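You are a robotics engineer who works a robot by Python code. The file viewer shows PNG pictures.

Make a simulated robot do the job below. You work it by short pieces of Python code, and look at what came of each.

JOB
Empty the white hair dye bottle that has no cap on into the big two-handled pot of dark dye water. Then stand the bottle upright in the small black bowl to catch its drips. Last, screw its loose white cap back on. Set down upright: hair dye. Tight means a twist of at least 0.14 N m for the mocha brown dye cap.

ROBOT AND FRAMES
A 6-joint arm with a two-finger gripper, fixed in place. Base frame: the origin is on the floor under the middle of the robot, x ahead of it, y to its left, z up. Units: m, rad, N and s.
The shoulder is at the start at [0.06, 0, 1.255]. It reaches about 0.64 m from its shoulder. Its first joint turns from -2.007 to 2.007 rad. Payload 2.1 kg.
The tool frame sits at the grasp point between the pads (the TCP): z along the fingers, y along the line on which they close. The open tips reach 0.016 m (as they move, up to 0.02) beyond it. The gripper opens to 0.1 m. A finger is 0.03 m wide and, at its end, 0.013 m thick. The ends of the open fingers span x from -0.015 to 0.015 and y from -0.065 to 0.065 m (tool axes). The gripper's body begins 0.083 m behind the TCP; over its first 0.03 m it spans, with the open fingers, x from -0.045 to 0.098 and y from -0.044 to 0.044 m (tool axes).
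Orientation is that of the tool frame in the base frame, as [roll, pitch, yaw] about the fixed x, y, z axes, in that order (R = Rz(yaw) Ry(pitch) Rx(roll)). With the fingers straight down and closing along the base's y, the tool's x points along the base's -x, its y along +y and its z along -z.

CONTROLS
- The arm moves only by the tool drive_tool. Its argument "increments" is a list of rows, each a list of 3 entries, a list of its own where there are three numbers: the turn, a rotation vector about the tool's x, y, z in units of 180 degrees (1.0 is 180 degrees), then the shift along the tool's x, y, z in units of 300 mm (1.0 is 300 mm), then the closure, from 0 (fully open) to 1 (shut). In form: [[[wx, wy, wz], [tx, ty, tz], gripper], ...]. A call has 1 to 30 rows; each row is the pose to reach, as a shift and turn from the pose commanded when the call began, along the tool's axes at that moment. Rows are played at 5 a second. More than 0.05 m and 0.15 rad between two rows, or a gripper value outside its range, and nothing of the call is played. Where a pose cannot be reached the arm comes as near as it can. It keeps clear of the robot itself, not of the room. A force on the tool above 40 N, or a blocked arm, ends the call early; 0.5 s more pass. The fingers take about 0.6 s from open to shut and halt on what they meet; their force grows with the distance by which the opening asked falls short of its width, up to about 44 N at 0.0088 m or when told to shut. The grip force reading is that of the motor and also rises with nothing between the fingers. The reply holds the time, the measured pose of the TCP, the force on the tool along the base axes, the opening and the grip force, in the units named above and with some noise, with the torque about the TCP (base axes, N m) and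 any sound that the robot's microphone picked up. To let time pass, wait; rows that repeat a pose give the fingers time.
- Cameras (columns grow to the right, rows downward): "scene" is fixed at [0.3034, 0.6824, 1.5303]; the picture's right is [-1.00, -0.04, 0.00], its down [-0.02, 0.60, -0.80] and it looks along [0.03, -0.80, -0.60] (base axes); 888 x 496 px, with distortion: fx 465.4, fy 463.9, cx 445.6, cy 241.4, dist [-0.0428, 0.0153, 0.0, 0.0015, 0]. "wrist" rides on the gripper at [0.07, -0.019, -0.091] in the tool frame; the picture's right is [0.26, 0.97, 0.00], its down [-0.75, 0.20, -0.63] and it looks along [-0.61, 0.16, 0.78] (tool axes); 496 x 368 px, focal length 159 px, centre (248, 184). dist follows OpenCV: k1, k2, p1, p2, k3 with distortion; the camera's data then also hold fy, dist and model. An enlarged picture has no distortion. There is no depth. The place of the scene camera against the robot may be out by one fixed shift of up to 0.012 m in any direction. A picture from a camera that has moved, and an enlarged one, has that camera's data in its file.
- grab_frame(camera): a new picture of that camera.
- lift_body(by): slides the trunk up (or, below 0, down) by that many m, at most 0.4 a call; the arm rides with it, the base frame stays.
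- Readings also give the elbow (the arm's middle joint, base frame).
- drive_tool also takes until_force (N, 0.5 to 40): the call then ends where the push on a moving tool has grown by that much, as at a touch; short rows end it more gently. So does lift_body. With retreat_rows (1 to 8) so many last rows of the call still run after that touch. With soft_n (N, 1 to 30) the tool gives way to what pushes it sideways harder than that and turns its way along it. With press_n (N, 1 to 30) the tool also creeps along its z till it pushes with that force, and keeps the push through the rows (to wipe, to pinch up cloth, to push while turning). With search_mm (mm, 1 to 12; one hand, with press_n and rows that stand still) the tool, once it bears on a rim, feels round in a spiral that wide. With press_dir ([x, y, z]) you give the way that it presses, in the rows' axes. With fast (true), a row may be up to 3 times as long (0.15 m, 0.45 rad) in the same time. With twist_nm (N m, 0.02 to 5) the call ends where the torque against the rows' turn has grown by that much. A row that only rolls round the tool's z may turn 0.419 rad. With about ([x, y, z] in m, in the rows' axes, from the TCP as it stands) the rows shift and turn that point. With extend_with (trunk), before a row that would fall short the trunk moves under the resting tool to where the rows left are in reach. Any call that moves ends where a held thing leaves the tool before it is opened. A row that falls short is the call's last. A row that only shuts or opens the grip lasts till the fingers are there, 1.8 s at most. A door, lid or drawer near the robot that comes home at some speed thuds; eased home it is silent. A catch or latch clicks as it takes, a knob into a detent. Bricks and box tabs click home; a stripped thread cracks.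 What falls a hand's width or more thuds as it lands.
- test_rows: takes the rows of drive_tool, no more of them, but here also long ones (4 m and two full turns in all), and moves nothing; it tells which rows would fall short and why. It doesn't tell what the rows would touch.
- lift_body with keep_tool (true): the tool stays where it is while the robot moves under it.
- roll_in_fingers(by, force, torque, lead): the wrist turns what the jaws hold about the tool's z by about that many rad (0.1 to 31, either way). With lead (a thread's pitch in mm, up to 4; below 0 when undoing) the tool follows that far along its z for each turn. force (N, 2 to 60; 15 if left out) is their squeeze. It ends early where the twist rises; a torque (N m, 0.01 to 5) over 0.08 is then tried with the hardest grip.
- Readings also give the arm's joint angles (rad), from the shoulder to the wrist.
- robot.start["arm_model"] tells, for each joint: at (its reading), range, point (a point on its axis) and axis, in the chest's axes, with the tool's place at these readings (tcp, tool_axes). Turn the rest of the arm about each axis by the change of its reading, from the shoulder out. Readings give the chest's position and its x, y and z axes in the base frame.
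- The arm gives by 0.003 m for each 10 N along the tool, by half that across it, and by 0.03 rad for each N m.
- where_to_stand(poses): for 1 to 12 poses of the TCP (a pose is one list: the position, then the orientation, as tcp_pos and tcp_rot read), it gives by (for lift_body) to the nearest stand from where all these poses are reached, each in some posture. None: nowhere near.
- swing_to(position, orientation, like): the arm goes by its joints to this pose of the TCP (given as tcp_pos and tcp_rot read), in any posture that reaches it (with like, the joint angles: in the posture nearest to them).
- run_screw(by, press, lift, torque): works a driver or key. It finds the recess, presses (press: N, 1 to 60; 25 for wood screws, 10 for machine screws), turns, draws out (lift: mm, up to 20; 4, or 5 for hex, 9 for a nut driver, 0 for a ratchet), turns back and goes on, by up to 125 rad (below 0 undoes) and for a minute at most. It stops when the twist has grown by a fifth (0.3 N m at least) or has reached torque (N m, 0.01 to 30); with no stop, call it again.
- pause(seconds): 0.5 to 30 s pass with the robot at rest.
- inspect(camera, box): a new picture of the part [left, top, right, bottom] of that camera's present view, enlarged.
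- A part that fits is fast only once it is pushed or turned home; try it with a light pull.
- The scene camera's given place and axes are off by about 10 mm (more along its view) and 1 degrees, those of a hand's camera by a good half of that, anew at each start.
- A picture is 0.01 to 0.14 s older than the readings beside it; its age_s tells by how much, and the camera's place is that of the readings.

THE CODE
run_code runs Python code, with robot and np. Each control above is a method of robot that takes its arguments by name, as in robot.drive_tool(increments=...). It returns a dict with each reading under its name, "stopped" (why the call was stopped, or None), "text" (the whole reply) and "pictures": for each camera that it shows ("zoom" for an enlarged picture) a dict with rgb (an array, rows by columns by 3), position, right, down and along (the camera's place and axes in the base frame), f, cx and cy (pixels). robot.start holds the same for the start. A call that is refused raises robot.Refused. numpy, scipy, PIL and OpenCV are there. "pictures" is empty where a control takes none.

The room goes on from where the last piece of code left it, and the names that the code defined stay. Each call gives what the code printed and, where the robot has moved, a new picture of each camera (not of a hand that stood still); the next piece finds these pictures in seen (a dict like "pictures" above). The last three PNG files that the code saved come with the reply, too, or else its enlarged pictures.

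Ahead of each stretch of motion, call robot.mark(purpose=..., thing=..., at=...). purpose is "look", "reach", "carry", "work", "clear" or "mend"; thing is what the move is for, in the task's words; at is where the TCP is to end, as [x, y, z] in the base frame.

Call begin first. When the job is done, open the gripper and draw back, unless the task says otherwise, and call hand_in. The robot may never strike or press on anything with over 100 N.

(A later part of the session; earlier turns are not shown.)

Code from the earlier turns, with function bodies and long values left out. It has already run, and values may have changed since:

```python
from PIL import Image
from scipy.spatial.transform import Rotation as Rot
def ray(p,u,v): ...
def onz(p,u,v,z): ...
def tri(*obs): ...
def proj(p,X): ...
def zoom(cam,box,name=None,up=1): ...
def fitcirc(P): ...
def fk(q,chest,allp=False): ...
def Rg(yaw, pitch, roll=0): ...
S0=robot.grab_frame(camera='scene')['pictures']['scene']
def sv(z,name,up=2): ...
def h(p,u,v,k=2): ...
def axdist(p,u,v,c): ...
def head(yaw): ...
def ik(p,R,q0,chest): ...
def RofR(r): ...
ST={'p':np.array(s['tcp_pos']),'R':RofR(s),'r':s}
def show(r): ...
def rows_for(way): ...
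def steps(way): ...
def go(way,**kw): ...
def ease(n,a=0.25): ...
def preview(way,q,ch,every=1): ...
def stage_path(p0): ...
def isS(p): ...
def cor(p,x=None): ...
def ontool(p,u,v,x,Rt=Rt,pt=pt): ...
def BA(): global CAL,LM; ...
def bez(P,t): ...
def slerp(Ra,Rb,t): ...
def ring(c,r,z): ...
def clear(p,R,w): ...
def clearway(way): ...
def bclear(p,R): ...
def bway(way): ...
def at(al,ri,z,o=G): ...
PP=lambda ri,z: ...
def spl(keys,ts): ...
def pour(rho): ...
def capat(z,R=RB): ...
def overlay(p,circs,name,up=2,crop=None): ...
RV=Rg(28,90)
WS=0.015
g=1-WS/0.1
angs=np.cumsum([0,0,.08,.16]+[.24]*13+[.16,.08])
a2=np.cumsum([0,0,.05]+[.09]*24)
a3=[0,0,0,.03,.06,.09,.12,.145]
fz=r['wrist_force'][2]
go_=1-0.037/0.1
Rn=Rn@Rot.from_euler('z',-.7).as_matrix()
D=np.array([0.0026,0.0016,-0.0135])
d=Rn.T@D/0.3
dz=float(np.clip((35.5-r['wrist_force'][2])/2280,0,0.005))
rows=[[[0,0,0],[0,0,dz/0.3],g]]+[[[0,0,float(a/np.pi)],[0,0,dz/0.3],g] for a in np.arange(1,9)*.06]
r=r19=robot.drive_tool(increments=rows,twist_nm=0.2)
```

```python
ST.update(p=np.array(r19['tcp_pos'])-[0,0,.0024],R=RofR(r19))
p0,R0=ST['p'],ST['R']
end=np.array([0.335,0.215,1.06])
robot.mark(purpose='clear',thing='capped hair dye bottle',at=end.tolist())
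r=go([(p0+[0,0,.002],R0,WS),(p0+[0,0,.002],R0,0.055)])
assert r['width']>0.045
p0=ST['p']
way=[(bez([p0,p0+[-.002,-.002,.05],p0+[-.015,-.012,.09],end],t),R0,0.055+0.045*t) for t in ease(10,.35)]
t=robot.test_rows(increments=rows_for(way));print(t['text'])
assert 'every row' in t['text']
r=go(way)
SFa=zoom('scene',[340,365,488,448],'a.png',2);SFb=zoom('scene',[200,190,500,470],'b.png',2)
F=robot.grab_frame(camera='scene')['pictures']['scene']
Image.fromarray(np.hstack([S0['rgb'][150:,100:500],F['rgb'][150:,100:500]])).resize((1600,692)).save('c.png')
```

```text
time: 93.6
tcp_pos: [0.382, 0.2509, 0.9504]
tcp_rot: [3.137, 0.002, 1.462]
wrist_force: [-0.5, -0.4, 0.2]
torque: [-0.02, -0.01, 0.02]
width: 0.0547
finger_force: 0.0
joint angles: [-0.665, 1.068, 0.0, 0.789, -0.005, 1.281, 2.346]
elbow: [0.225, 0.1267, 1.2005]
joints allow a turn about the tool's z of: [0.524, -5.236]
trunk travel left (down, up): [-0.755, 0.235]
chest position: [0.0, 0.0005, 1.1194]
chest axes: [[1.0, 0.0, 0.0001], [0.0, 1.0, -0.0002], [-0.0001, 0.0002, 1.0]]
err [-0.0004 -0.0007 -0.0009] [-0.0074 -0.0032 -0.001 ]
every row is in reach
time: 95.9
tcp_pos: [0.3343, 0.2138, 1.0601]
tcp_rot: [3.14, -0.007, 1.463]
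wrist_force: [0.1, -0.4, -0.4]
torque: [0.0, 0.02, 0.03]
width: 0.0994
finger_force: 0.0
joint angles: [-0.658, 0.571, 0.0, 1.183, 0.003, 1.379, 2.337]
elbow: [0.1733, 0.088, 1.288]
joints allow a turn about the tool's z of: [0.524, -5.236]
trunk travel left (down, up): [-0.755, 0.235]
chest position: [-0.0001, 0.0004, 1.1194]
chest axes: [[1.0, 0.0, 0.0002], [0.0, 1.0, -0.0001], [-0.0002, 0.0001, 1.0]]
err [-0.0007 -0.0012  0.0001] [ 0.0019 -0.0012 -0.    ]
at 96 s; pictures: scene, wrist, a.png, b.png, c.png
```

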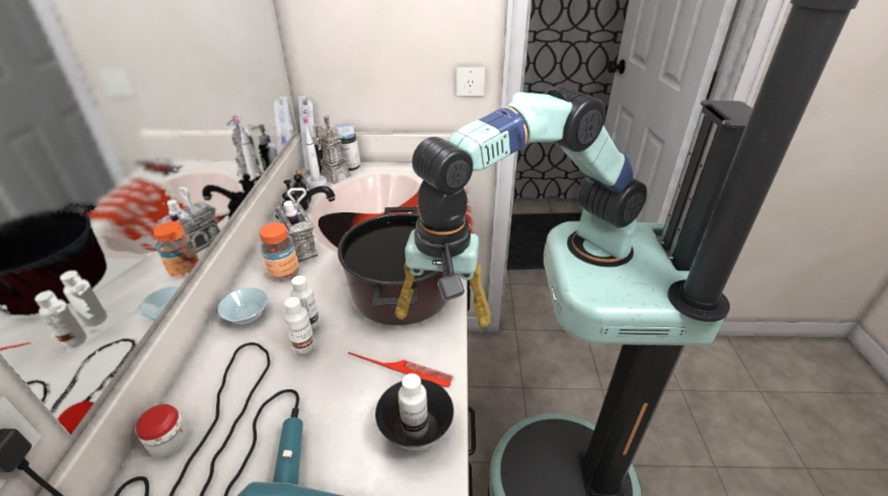

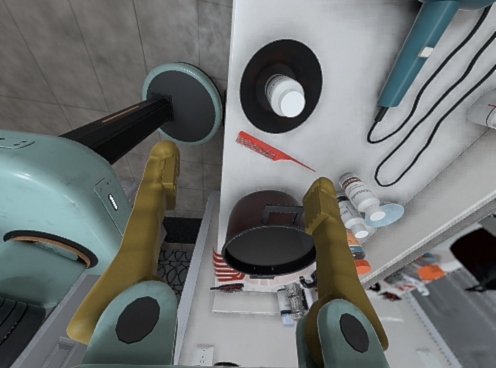

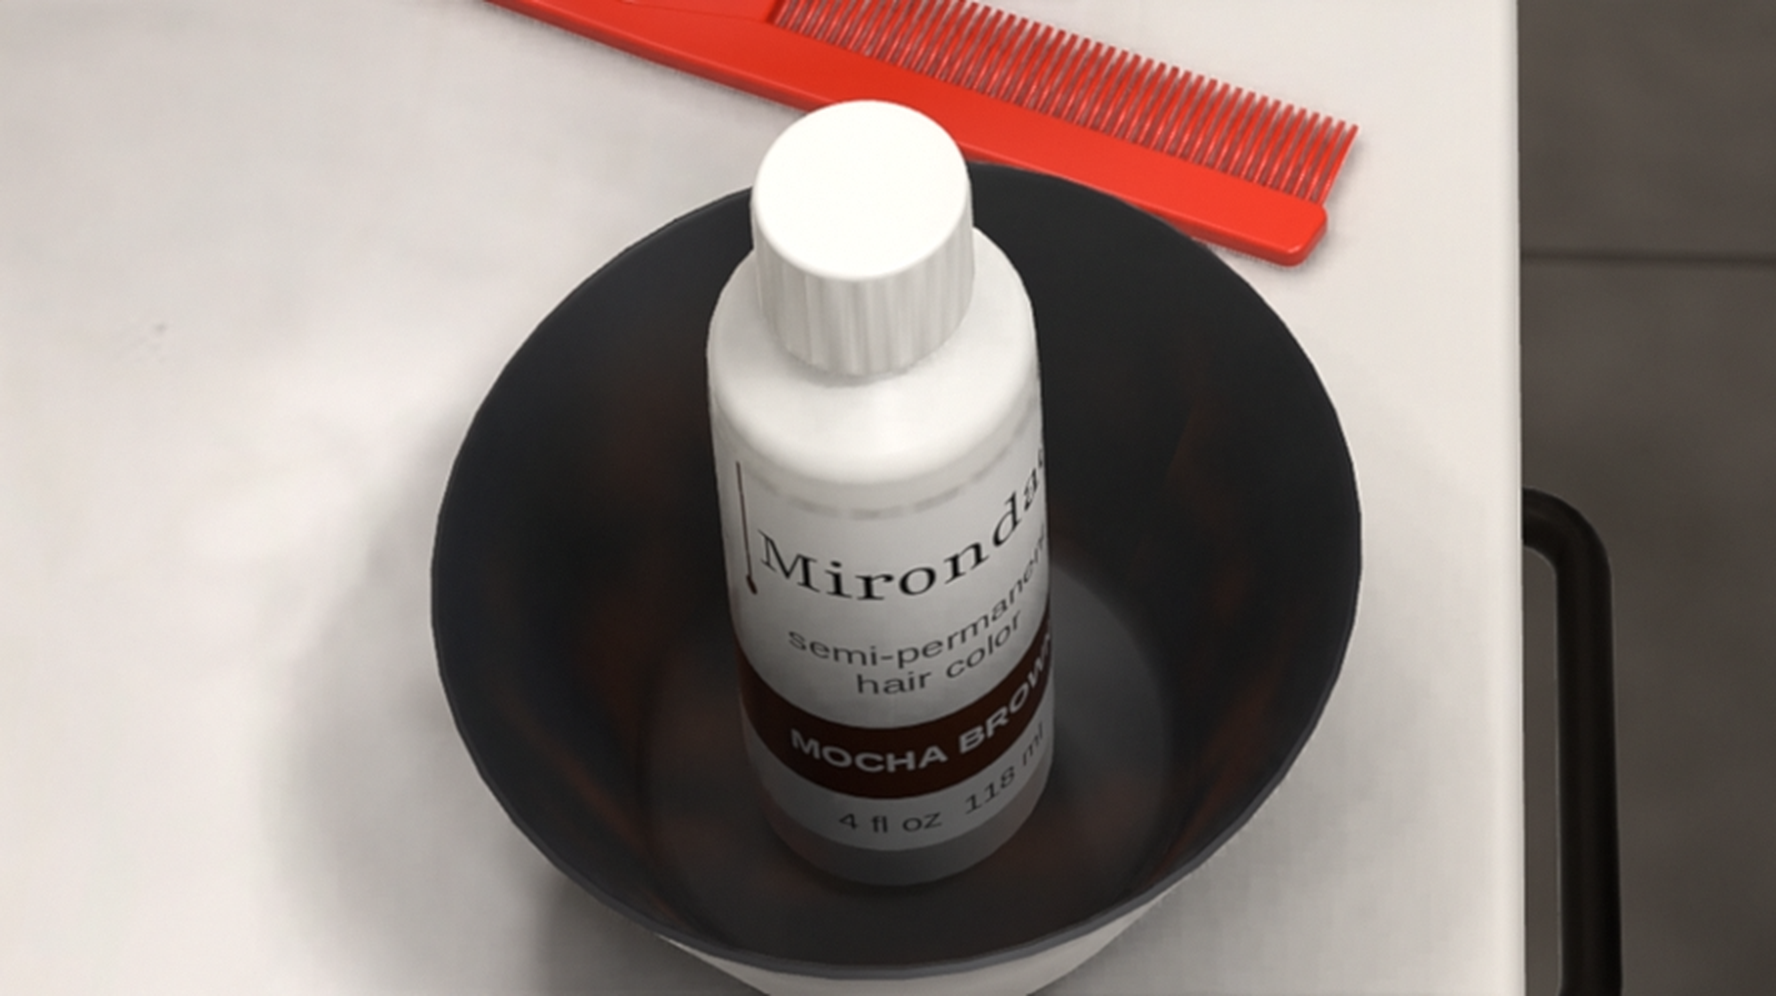

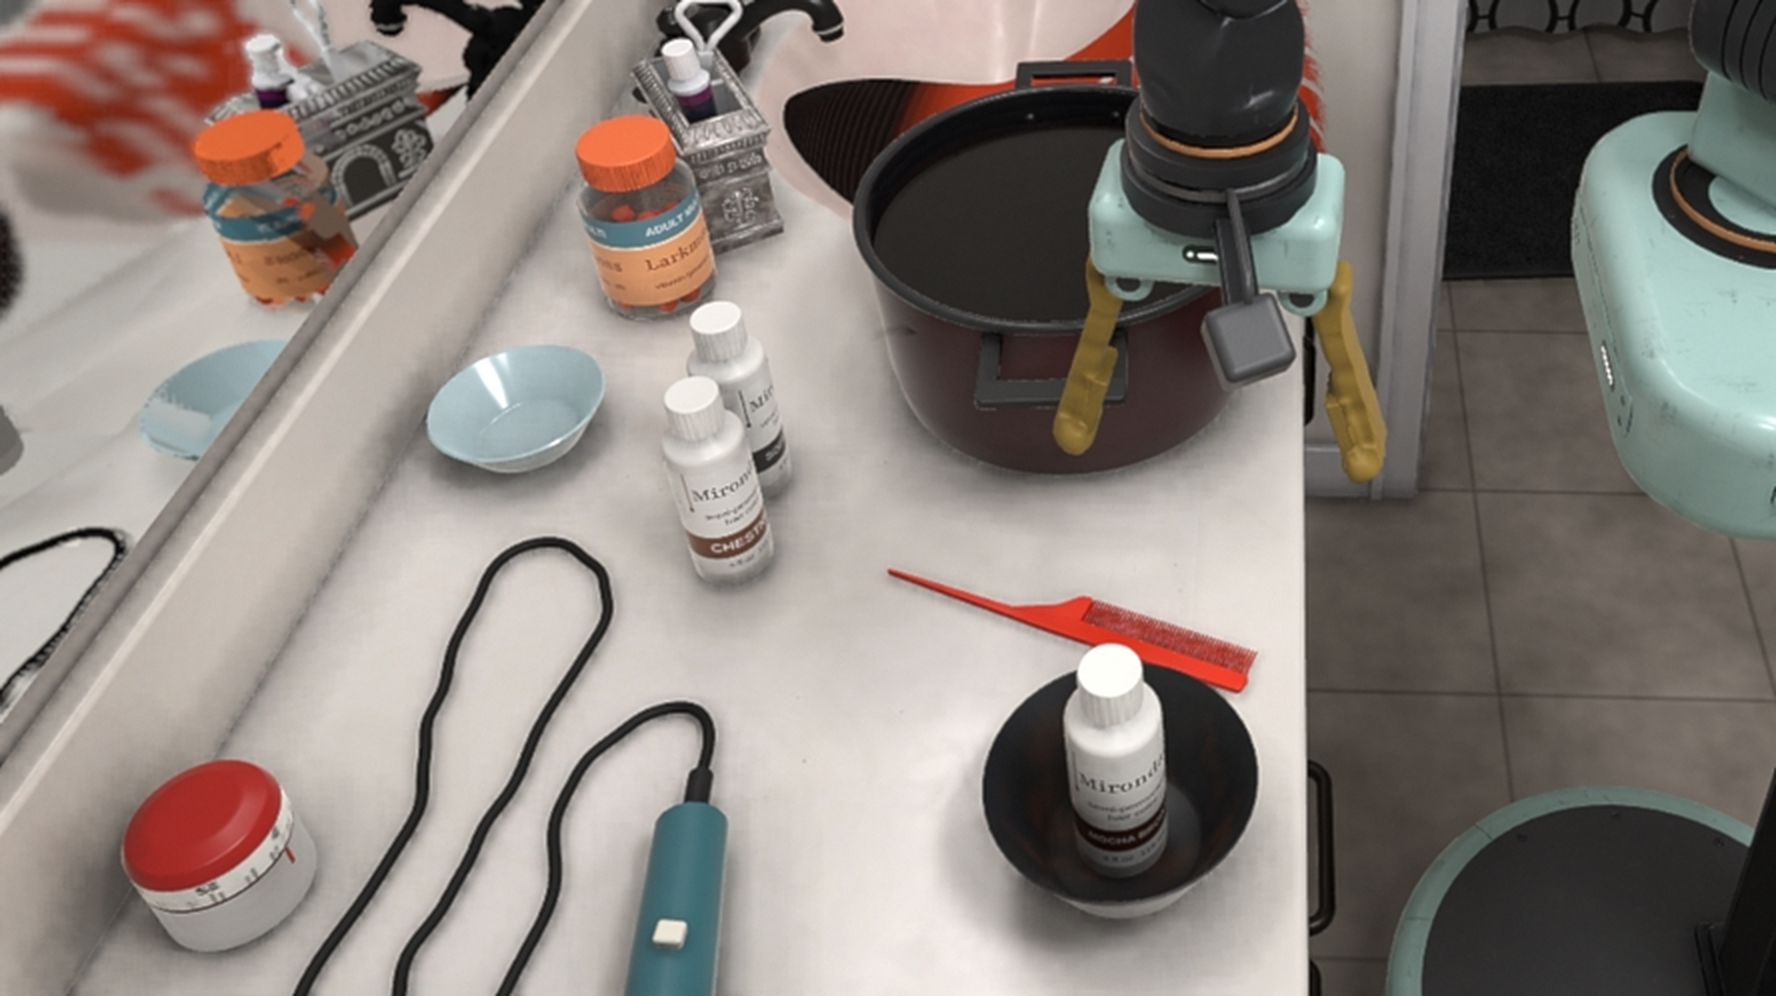

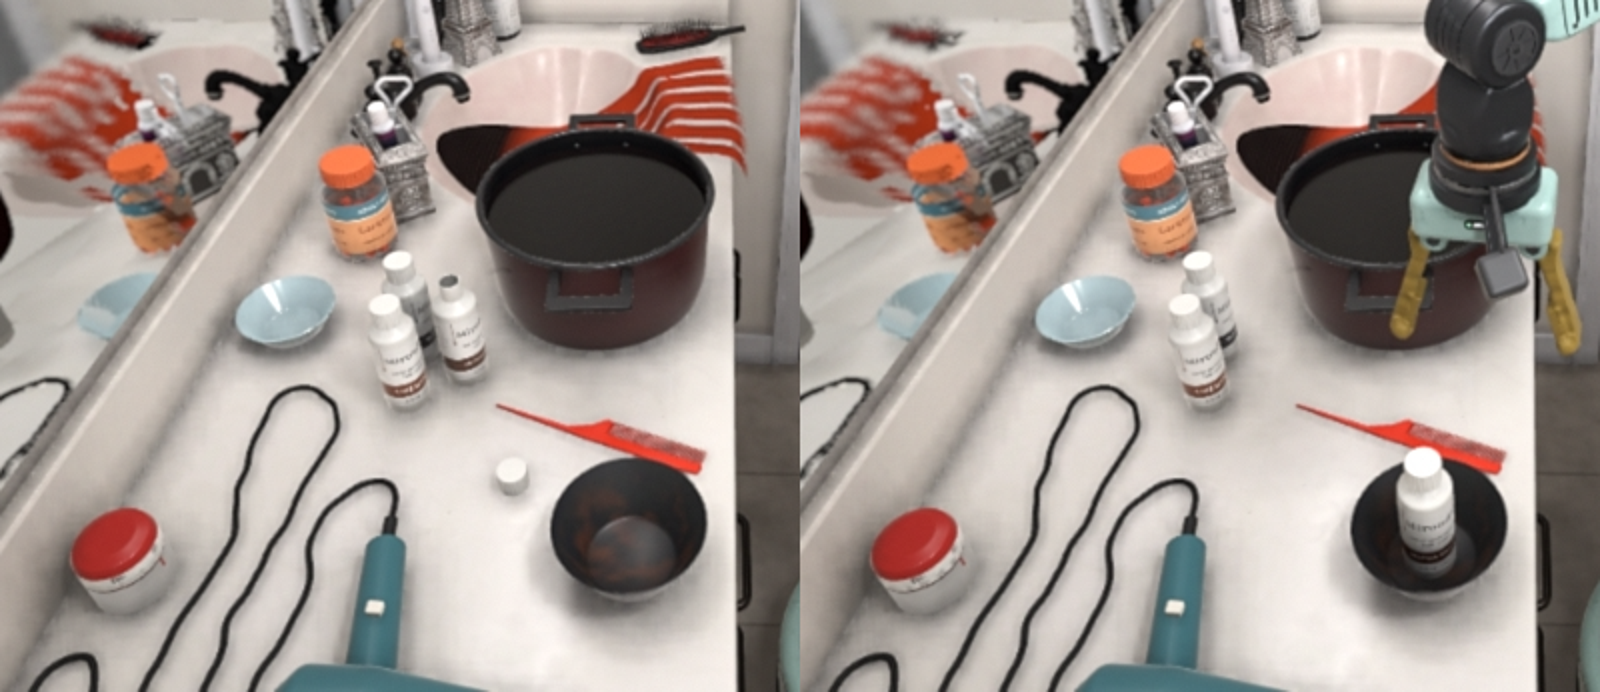

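Request:
hand_in()

```text
Handed in.
```

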